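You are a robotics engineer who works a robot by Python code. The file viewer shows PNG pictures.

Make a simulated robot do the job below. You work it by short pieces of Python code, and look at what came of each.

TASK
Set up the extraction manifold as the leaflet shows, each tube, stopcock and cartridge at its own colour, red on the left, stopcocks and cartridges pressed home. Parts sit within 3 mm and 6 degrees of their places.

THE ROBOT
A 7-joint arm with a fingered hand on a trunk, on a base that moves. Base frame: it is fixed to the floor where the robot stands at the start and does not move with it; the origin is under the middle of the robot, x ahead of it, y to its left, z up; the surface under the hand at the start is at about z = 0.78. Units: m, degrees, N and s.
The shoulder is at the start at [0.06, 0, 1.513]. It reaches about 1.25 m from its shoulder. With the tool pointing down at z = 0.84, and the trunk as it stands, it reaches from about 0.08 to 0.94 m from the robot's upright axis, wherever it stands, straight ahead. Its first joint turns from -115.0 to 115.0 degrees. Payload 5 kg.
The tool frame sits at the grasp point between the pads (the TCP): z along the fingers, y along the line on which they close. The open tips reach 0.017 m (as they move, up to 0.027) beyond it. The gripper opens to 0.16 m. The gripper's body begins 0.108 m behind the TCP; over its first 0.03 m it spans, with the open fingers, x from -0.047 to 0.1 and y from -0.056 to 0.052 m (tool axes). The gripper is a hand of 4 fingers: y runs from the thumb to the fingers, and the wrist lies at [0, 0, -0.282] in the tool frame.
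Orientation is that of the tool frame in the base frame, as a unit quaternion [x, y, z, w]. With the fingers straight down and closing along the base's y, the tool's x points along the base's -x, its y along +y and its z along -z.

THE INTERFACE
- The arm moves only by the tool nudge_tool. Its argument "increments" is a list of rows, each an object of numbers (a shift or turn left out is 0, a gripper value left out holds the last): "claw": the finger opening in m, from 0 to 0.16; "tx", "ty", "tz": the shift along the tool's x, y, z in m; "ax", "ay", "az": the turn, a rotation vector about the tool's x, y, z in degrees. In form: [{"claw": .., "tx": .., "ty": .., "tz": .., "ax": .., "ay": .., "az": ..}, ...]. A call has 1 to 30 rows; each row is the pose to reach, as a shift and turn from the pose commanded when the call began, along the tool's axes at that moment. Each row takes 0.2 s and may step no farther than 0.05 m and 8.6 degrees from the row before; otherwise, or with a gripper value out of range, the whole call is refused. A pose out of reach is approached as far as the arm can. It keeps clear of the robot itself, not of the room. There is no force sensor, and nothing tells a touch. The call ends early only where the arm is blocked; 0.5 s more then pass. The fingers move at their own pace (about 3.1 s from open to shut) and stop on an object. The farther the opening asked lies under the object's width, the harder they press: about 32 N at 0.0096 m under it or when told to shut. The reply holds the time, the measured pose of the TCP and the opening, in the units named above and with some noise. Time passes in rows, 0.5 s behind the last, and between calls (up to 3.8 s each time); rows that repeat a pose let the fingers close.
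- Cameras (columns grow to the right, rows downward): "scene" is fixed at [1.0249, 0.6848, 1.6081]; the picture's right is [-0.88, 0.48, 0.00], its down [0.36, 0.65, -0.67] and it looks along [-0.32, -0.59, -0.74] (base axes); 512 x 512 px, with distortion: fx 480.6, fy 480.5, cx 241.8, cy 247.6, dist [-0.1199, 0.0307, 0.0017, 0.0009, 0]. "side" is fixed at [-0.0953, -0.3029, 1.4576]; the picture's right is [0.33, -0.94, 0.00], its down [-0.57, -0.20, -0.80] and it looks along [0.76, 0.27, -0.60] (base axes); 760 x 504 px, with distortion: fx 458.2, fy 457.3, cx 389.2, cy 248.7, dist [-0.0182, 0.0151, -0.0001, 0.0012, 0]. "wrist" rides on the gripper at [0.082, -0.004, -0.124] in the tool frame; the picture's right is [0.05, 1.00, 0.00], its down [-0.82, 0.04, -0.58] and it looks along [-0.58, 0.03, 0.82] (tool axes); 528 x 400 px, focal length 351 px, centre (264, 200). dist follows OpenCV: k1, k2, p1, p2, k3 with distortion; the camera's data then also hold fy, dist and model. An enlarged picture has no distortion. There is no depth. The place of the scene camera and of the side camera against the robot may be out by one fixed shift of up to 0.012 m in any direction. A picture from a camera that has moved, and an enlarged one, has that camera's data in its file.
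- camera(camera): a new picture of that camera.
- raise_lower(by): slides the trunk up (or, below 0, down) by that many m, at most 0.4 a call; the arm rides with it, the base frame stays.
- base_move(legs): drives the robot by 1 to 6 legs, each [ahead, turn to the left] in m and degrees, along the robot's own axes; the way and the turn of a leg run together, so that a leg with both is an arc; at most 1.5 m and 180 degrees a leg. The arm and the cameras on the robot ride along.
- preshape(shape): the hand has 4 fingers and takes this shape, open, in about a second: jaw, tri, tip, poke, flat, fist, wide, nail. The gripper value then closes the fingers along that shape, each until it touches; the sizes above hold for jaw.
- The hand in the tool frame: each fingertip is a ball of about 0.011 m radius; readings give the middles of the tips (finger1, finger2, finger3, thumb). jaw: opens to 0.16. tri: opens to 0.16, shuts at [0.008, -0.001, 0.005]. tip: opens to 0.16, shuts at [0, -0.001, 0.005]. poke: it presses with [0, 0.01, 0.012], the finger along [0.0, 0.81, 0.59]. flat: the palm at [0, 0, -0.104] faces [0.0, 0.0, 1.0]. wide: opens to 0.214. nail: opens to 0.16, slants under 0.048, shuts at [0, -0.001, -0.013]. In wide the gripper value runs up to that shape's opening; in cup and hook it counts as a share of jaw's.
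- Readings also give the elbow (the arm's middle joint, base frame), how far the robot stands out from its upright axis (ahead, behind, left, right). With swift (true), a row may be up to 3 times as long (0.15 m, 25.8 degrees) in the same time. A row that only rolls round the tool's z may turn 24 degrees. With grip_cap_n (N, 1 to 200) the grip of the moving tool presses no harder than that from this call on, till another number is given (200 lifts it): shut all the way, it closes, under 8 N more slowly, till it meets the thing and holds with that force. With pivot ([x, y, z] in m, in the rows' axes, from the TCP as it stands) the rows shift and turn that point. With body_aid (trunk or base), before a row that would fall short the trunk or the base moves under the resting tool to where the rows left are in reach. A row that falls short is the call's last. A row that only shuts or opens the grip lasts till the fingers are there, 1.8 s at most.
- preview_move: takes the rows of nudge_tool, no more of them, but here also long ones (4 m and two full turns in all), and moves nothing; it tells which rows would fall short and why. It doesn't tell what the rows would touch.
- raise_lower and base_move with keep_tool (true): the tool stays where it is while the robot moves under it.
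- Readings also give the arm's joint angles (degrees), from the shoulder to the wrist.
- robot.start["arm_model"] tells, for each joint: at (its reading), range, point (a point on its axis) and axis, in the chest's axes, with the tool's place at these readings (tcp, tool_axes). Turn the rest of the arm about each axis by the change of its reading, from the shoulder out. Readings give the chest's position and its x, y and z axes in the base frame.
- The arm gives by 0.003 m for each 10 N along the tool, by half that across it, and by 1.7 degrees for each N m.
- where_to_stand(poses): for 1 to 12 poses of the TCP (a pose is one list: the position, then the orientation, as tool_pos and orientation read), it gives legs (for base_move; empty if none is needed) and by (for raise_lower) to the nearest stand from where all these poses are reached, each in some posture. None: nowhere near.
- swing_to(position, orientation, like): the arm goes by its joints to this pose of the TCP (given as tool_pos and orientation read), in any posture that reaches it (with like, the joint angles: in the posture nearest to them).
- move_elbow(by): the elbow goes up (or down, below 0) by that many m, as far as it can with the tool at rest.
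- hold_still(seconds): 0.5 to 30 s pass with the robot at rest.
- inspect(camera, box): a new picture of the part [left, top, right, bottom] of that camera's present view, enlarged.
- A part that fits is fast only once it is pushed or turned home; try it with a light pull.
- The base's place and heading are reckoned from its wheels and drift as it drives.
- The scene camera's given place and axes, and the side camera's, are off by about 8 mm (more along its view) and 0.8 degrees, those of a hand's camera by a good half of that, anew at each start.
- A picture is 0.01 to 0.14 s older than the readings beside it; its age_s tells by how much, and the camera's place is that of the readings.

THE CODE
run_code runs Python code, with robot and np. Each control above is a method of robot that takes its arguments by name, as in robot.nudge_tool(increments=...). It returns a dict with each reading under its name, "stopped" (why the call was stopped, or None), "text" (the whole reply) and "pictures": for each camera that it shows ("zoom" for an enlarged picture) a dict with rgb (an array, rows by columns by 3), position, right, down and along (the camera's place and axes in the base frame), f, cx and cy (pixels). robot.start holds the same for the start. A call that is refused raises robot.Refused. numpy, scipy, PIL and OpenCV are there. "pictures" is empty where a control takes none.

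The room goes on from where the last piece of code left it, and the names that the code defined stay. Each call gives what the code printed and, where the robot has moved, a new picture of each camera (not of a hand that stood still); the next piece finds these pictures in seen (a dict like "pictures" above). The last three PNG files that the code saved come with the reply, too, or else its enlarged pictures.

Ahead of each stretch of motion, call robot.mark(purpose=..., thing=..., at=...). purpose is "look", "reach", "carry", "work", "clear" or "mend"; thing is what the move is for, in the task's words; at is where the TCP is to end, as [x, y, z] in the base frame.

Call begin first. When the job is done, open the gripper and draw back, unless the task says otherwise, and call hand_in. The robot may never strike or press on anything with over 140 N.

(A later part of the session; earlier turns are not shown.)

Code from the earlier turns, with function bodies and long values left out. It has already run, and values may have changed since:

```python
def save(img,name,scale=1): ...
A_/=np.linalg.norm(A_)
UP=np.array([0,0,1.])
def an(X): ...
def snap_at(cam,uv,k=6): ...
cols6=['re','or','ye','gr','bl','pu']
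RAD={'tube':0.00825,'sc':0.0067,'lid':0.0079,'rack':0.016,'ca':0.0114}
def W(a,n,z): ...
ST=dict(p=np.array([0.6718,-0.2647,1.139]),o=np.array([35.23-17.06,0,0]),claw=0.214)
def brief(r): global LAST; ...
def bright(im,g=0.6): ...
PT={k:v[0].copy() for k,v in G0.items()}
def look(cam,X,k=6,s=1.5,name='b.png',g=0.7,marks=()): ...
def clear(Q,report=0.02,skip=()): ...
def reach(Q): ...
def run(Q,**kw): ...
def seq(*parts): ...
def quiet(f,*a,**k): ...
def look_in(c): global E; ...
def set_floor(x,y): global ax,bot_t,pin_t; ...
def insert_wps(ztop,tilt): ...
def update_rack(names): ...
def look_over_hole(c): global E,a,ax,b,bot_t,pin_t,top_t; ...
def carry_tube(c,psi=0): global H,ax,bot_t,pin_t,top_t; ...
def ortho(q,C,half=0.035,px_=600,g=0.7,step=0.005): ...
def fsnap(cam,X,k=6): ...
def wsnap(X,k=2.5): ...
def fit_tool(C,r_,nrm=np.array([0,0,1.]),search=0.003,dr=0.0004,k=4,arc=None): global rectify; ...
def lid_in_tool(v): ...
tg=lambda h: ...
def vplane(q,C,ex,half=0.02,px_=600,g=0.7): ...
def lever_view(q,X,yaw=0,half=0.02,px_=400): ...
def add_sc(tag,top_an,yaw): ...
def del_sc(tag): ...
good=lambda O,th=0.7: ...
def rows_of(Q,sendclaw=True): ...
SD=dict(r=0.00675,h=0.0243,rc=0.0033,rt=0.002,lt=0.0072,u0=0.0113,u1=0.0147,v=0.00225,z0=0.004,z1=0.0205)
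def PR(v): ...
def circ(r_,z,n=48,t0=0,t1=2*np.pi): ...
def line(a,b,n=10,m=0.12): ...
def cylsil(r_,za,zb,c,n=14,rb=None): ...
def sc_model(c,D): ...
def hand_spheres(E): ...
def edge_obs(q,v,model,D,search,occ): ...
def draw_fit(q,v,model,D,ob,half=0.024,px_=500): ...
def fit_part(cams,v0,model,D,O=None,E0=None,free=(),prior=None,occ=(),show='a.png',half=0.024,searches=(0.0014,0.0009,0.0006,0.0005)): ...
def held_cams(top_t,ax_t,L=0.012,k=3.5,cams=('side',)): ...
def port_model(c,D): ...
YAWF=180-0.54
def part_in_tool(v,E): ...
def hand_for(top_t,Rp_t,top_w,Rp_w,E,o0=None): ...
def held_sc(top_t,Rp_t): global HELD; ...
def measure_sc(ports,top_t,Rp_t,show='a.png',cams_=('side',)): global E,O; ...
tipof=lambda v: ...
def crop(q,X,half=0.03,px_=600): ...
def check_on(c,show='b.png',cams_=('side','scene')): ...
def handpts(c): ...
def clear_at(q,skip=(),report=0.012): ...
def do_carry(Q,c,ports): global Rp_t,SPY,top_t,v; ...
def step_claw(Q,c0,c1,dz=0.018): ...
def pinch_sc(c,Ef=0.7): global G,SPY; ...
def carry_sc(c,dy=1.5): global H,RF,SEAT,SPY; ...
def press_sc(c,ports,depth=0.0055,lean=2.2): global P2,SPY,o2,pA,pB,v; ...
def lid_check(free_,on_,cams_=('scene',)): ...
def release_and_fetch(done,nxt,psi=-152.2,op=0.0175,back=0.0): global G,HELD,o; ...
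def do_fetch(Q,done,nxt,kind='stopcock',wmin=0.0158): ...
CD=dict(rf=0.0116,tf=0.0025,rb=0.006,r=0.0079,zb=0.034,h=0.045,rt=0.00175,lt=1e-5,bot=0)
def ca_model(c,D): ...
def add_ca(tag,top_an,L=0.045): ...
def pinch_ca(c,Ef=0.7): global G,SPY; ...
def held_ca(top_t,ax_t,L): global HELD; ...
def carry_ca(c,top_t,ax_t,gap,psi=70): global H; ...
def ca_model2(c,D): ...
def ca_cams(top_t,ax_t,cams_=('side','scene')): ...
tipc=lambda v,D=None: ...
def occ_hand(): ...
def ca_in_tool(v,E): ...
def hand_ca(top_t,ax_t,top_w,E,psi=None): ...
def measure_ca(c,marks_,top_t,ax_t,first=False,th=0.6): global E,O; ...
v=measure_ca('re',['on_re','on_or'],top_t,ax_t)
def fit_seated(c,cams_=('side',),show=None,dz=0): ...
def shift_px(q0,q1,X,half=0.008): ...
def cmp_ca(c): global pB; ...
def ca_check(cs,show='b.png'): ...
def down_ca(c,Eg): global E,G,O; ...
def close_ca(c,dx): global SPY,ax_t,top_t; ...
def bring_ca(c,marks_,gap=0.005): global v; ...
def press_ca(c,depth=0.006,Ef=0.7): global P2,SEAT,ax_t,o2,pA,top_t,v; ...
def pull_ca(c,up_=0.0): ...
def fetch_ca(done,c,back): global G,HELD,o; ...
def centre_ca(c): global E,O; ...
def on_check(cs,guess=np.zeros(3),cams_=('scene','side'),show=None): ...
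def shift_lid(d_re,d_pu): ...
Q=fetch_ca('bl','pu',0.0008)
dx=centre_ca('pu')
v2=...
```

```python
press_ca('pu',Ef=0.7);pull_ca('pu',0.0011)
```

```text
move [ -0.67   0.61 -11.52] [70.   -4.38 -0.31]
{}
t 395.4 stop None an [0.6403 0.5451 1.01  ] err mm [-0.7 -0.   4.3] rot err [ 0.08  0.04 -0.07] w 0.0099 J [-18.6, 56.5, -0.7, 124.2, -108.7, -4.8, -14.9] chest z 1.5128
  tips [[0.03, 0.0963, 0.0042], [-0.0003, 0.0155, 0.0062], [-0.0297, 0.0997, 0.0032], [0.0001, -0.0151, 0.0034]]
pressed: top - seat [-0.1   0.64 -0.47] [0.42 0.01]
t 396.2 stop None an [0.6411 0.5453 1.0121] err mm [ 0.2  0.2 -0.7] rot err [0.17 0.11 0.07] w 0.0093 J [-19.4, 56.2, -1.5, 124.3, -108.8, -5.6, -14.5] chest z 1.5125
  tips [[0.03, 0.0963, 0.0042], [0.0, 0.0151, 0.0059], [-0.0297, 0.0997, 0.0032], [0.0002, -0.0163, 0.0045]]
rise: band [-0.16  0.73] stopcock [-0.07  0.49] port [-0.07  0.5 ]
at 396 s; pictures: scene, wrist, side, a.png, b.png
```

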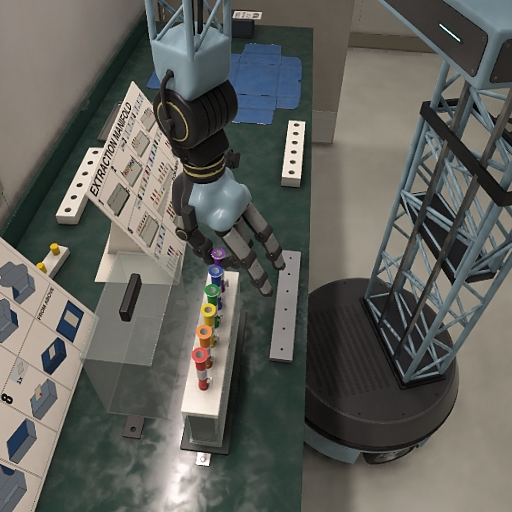

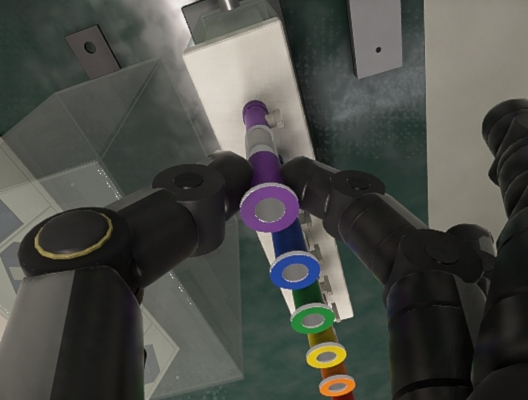

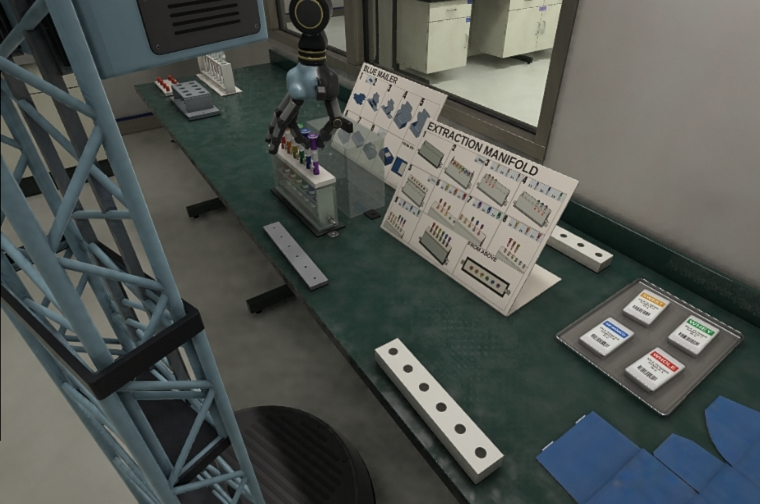

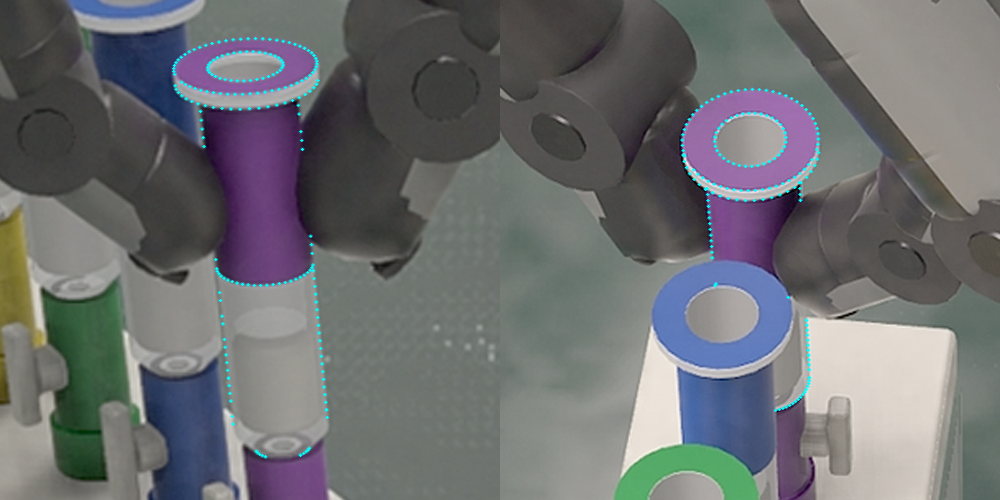

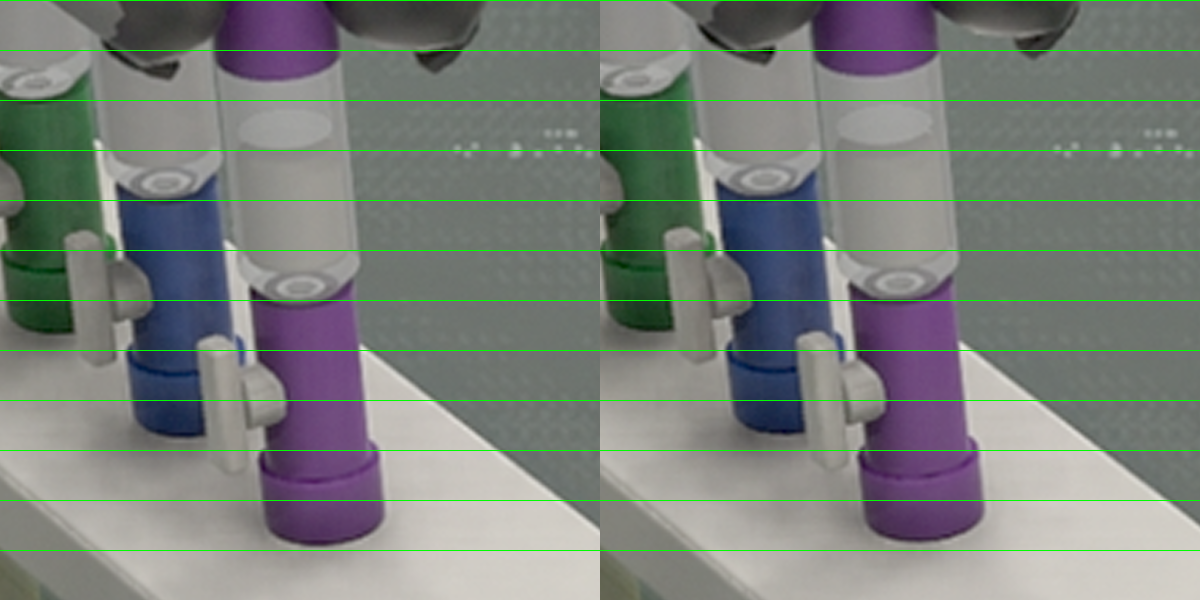

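```python
HELD=[];add_ca('up_pu',an(PT['on_pu'])+[0,0,CD['hc']],0.0667)
P0=ST['p']-0.0009*UP;o0=ST['o'].copy();END=W(0.47,0.60,1.13)
Q=seq([np.r_[P0,o0,0.036]],dict(wps=[dict(p=P0+0.03*UP,v=0.02,b=0.004),dict(p=P0+0.075*UP,v=0.035,b=0.025),dict(p=END,v=0.035)]))
k=np.argmax(Q[:,2]>P0[2]+0.045);Q[k:,6]=0.09
s0=ST['claw'];ST['claw']=0.036;ok=reach(Q);cl=clear(Q[1:]);ST['claw']=s0;print(len(Q),ok,cl)
assert ok[0] and all(x[0]>3 for x in cl.values())
robot.mark(purpose='clear',thing='purple cartridge',at=END.tolist())
run(np.r_[[np.r_[P0,o0,0.0]],Q[:1]]);assert LAST['width']>0.032
run(Q[1:])
ca_check(cols6,show=None)
look('side',PT['on_gr']-0.04*UP+0.02*A_,k=3.6,name='a.png');look('scene',PT['on_ye']-0.02*UP,k=2.6,s=2,name='b.png');
```

```text
10 (True, 'every row is in reach') {'up_bl': (np.float64(16.3), 2, 12), 'up_pu': (np.float64(4.2), 2, 12), 'up_pu_b': (np.float64(7.9), 1, 12)}
t 397.9 stop None an [0.6399 0.546  1.0114] err mm [-1.1  0.9 -0.5] rot err [0.08 0.04 0.03] w 0.036 J [-19.2, 56.2, -1.4, 124.3, -108.8, -5.4, -14.7] chest z 1.5127
  tips [[0.0302, 0.1227, -0.0128], [-0.0006, 0.0274, 0.0061], [-0.0301, 0.1236, -0.0139], [0.0003, -0.0299, 0.0044]]
t 400.2 stop None an [0.4709 0.6011 1.1302] err mm [0.9 1.1 0.2] rot err [ 0.1   0.2  -0.08] w 0.0886 J [-13.7, 42.5, -19.7, 132.6, -121.2, -19.1, -21.2] chest z 1.5126
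  tips [[0.0304, 0.1252, -0.0148], [0.0003, 0.055, 0.0063], [-0.0301, 0.1254, -0.0153], [-0.0002, -0.0572, 0.0042]]
cartridge re top - seat [ 0.53 -0.35 -0.19] tilt [-0.26 -0.65]
cartridge or top - seat [ 0.14 -0.33 -0.2 ] tilt [-0.15 -0.43]
cartridge ye top - seat [ 0.01 -0.36 -0.16] tilt [-0.24  0.01]
cartridge gr top - seat [ 0.64 -0.41 -0.28] tilt [-0.14 -0.51]
cartridge bl top - seat [ 0.01 -0.31 -0.35] tilt [-0.24 -0.17]
cartridge pu top - seat [-0.4   0.4  -0.37] tilt [0.25 0.39]
at 400 s; pictures: scene, wrist, side, a.png, b.png
```

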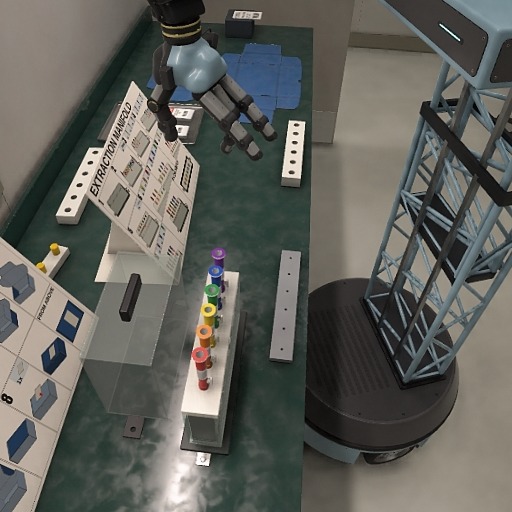

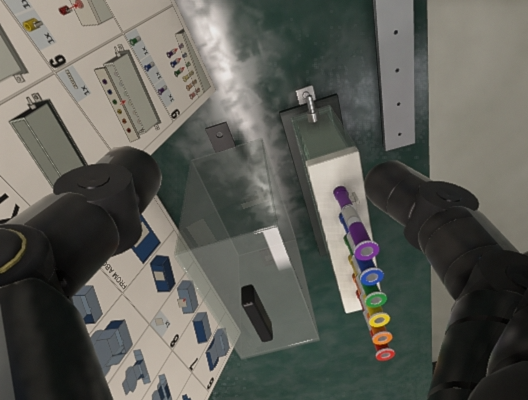

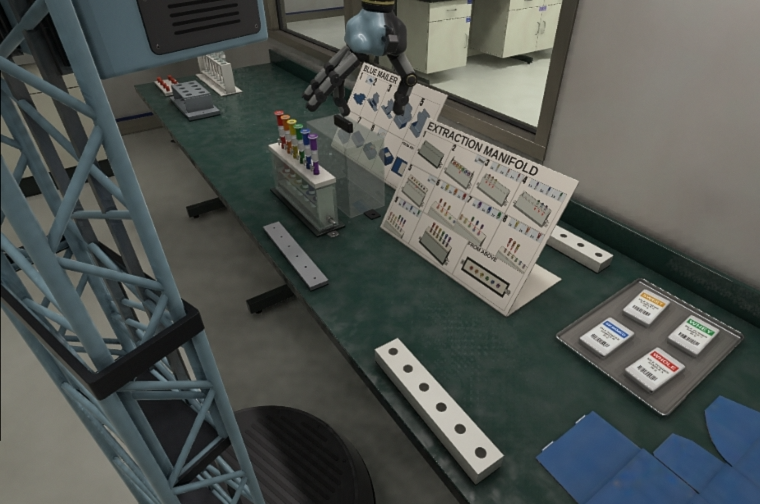

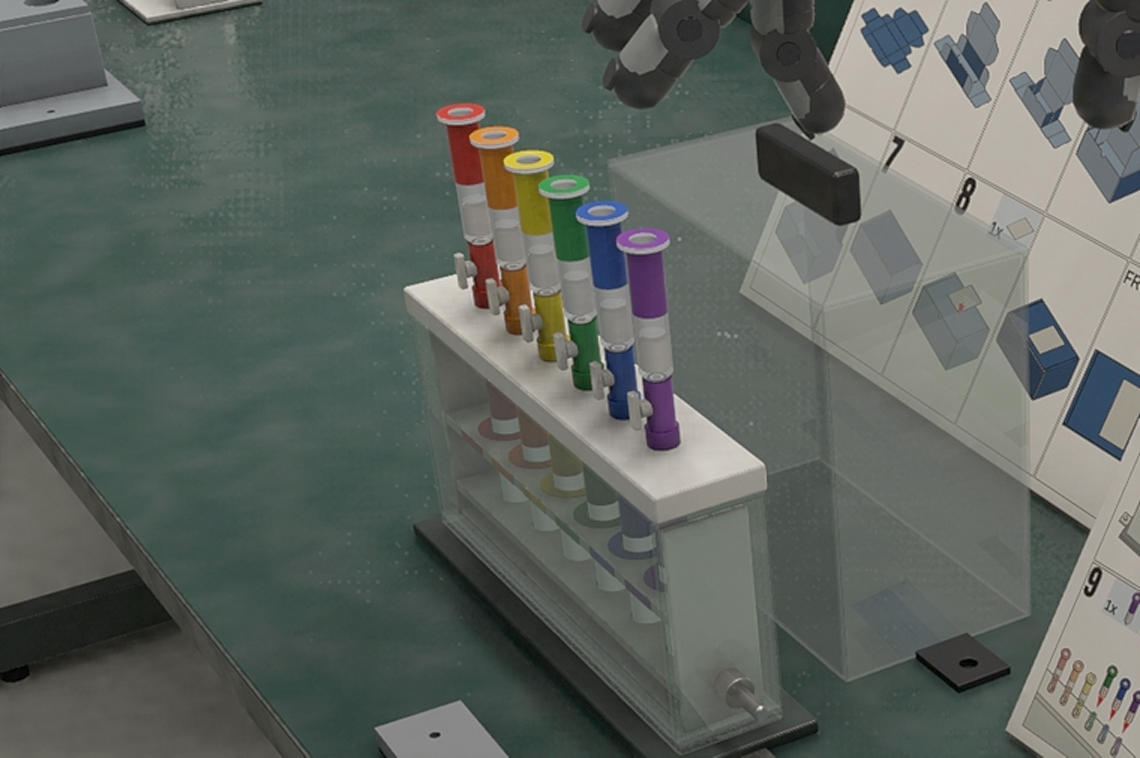

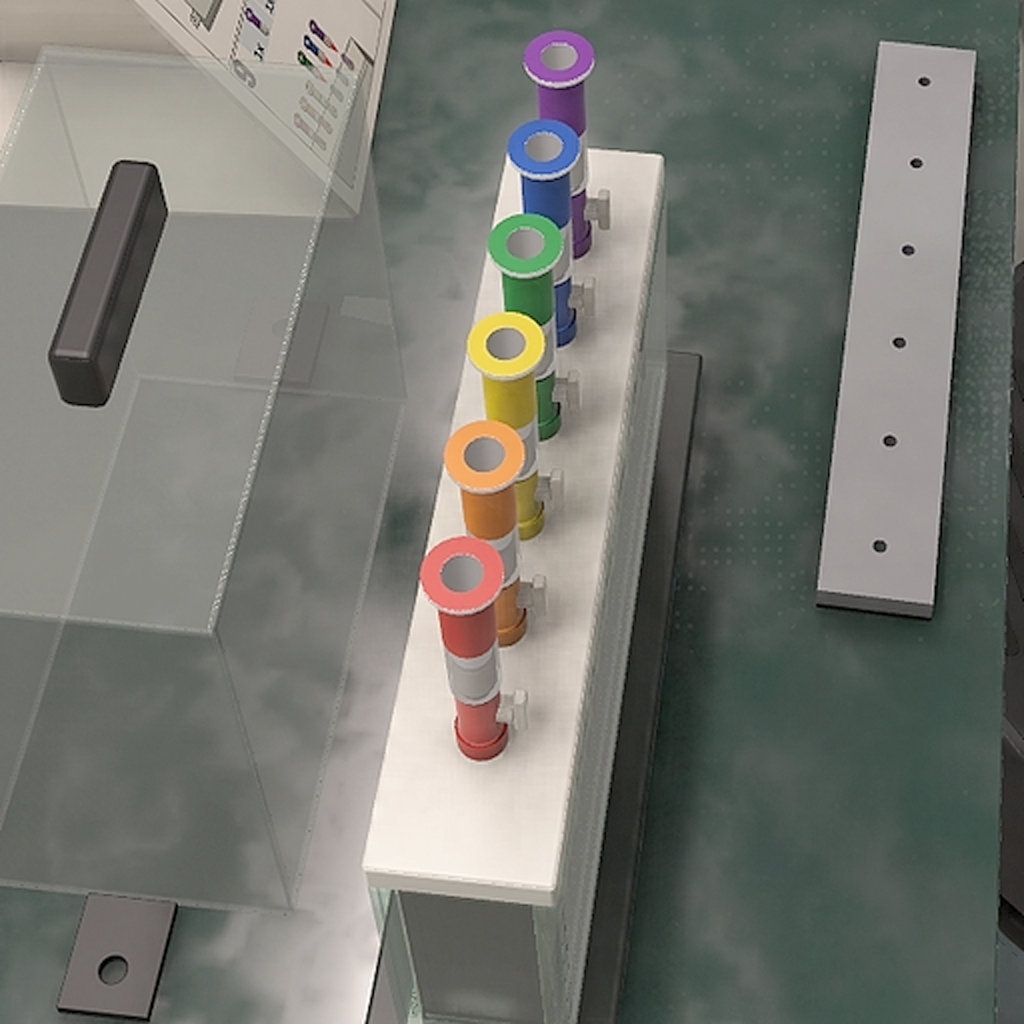

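```python
for c in cols6:
    v0=np.r_[PT['on_'+c],0,0,YAWF];cams=[fsnap(k,v0[:3]-0.012*UP) for k in('side','scene')]
    occ=[np.r_[PT['on_'+k]+z*UP,r_] for k in cols6 for z,r_ in[(0.006,.006),(.014,.008),(.022,.008),(.03,.008),(.04,.008),(.05,.008),(.058,.008),(.065,.0115)]]
    vv,_,_=quiet(fit_part,cams,v0,sc_model,dict(SD,lt=1e-5),show=None,occ=occ,searches=(0.001,0.0007,0.0005),prior=[.0003,.0003,.0003,.2,.2,5])
    print(c,'stopcock off',np.round(an(vv[:3]-v0[:3])*1e3,2),'handle from front %.1f deg'%(vv[5]-YAWF),'| stack axis - tube axis',np.round(an(PT['on_'+c]-PT['in_'+c])[:2]*1e3,2))
look('side',PT['in_gr']-0.02*UP,k=5,name='a.png',g=0.6);look('scene',PT['in_re']+0.04*A_-0.02*UP,k=5,name='b.png',g=0.8)
save(bright(snap_at('wrist',(345,240),k=1.6)['rgb'],.8),'c.png',2)
```

```text
re stopcock off [-0.39  0.02  0.  ] handle from front 1.0 deg | stack axis - tube axis [ 0.16 -0.68]
or stopcock off [-0.09  0.1  -0.39] handle from front 2.4 deg | stack axis - tube axis [ 0.26 -0.52]
ye stopcock off [-0.01  0.05 -0.26] handle from front 1.0 deg | stack axis - tube axis [-0.03 -0.53]
gr stopcock off [ 0.19  0.08 -0.36] handle from front 2.6 deg | stack axis - tube axis [-0.07 -0.4 ]
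bl stopcock off [ 0.14  0.17 -0.49] handle from front 3.3 deg | stack axis - tube axis [-0.   -0.36]
pu stopcock off [-0.12  0.02 -0.29] handle from front 1.3 deg | stack axis - tube axis [-0.01 -0.33]
at 400 s; pictures: a.png, b.png, c.png
```

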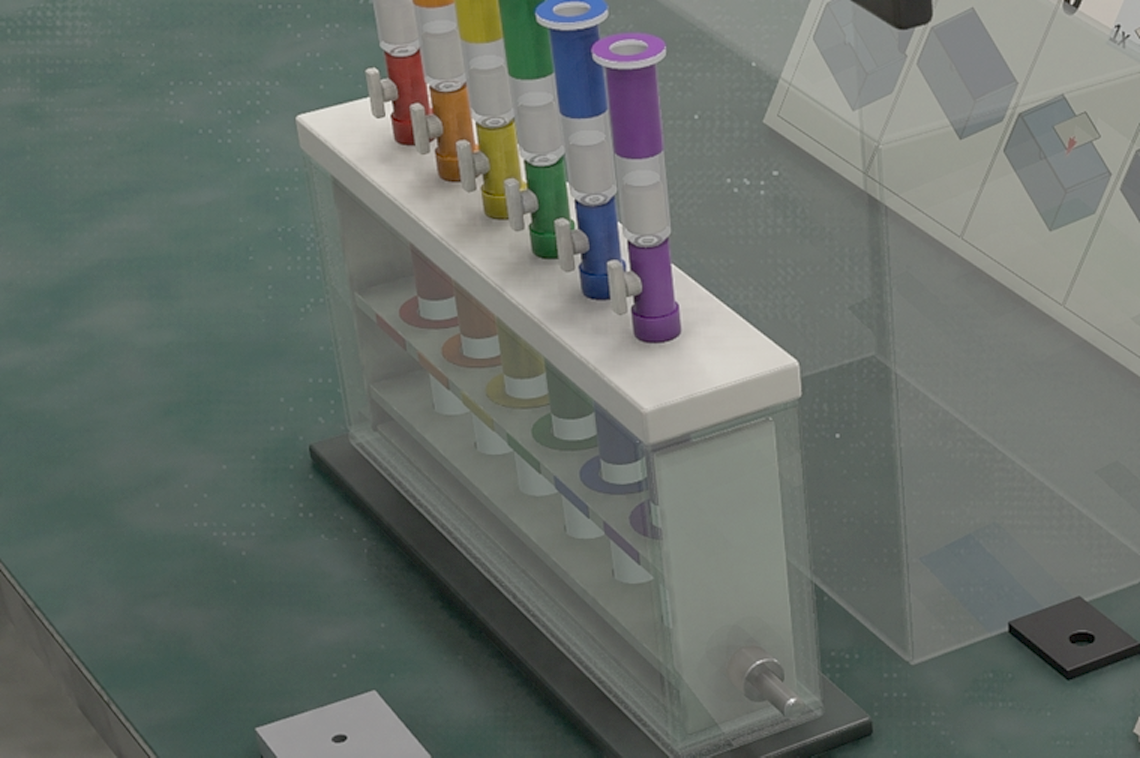

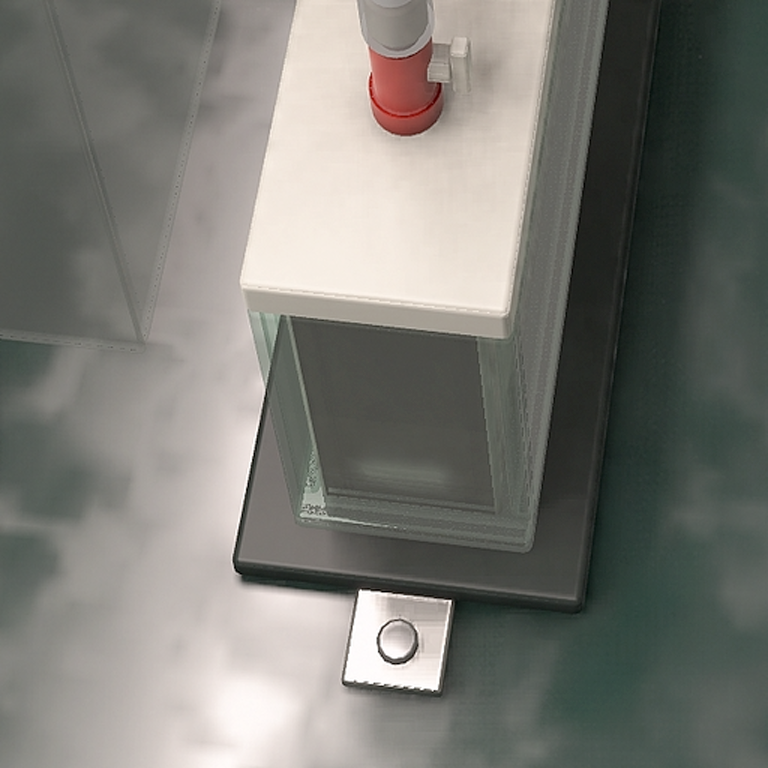

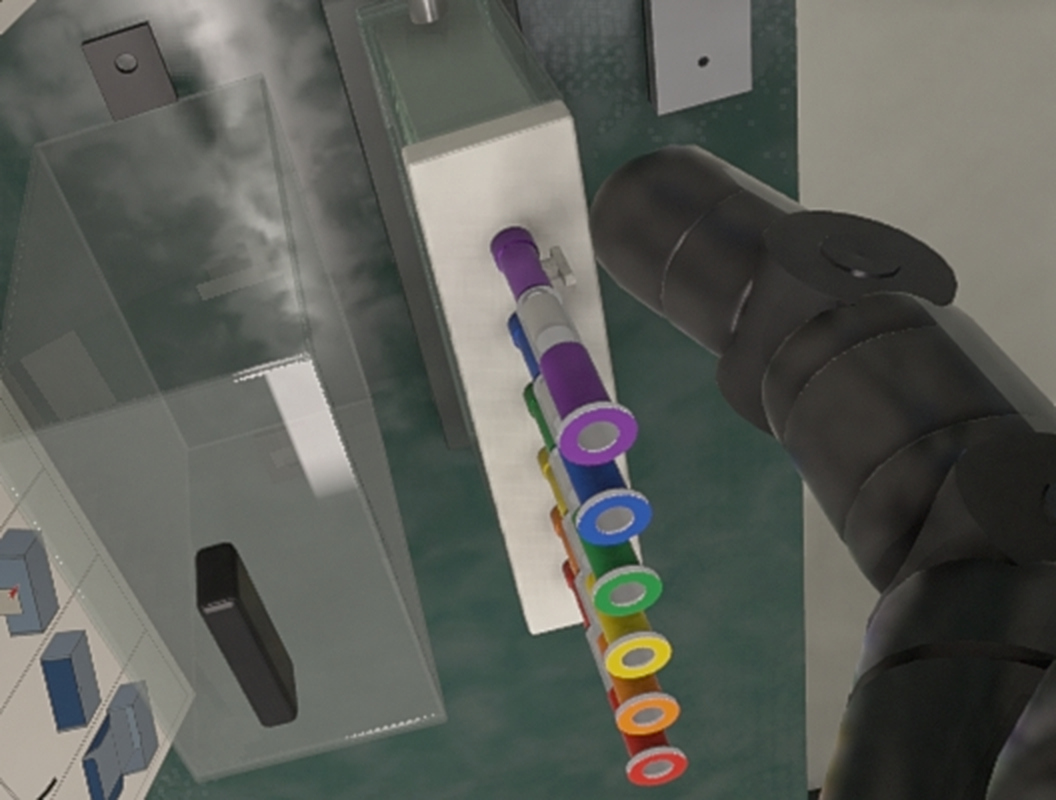

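Request:
hand_in()

```text
Handed in.
```

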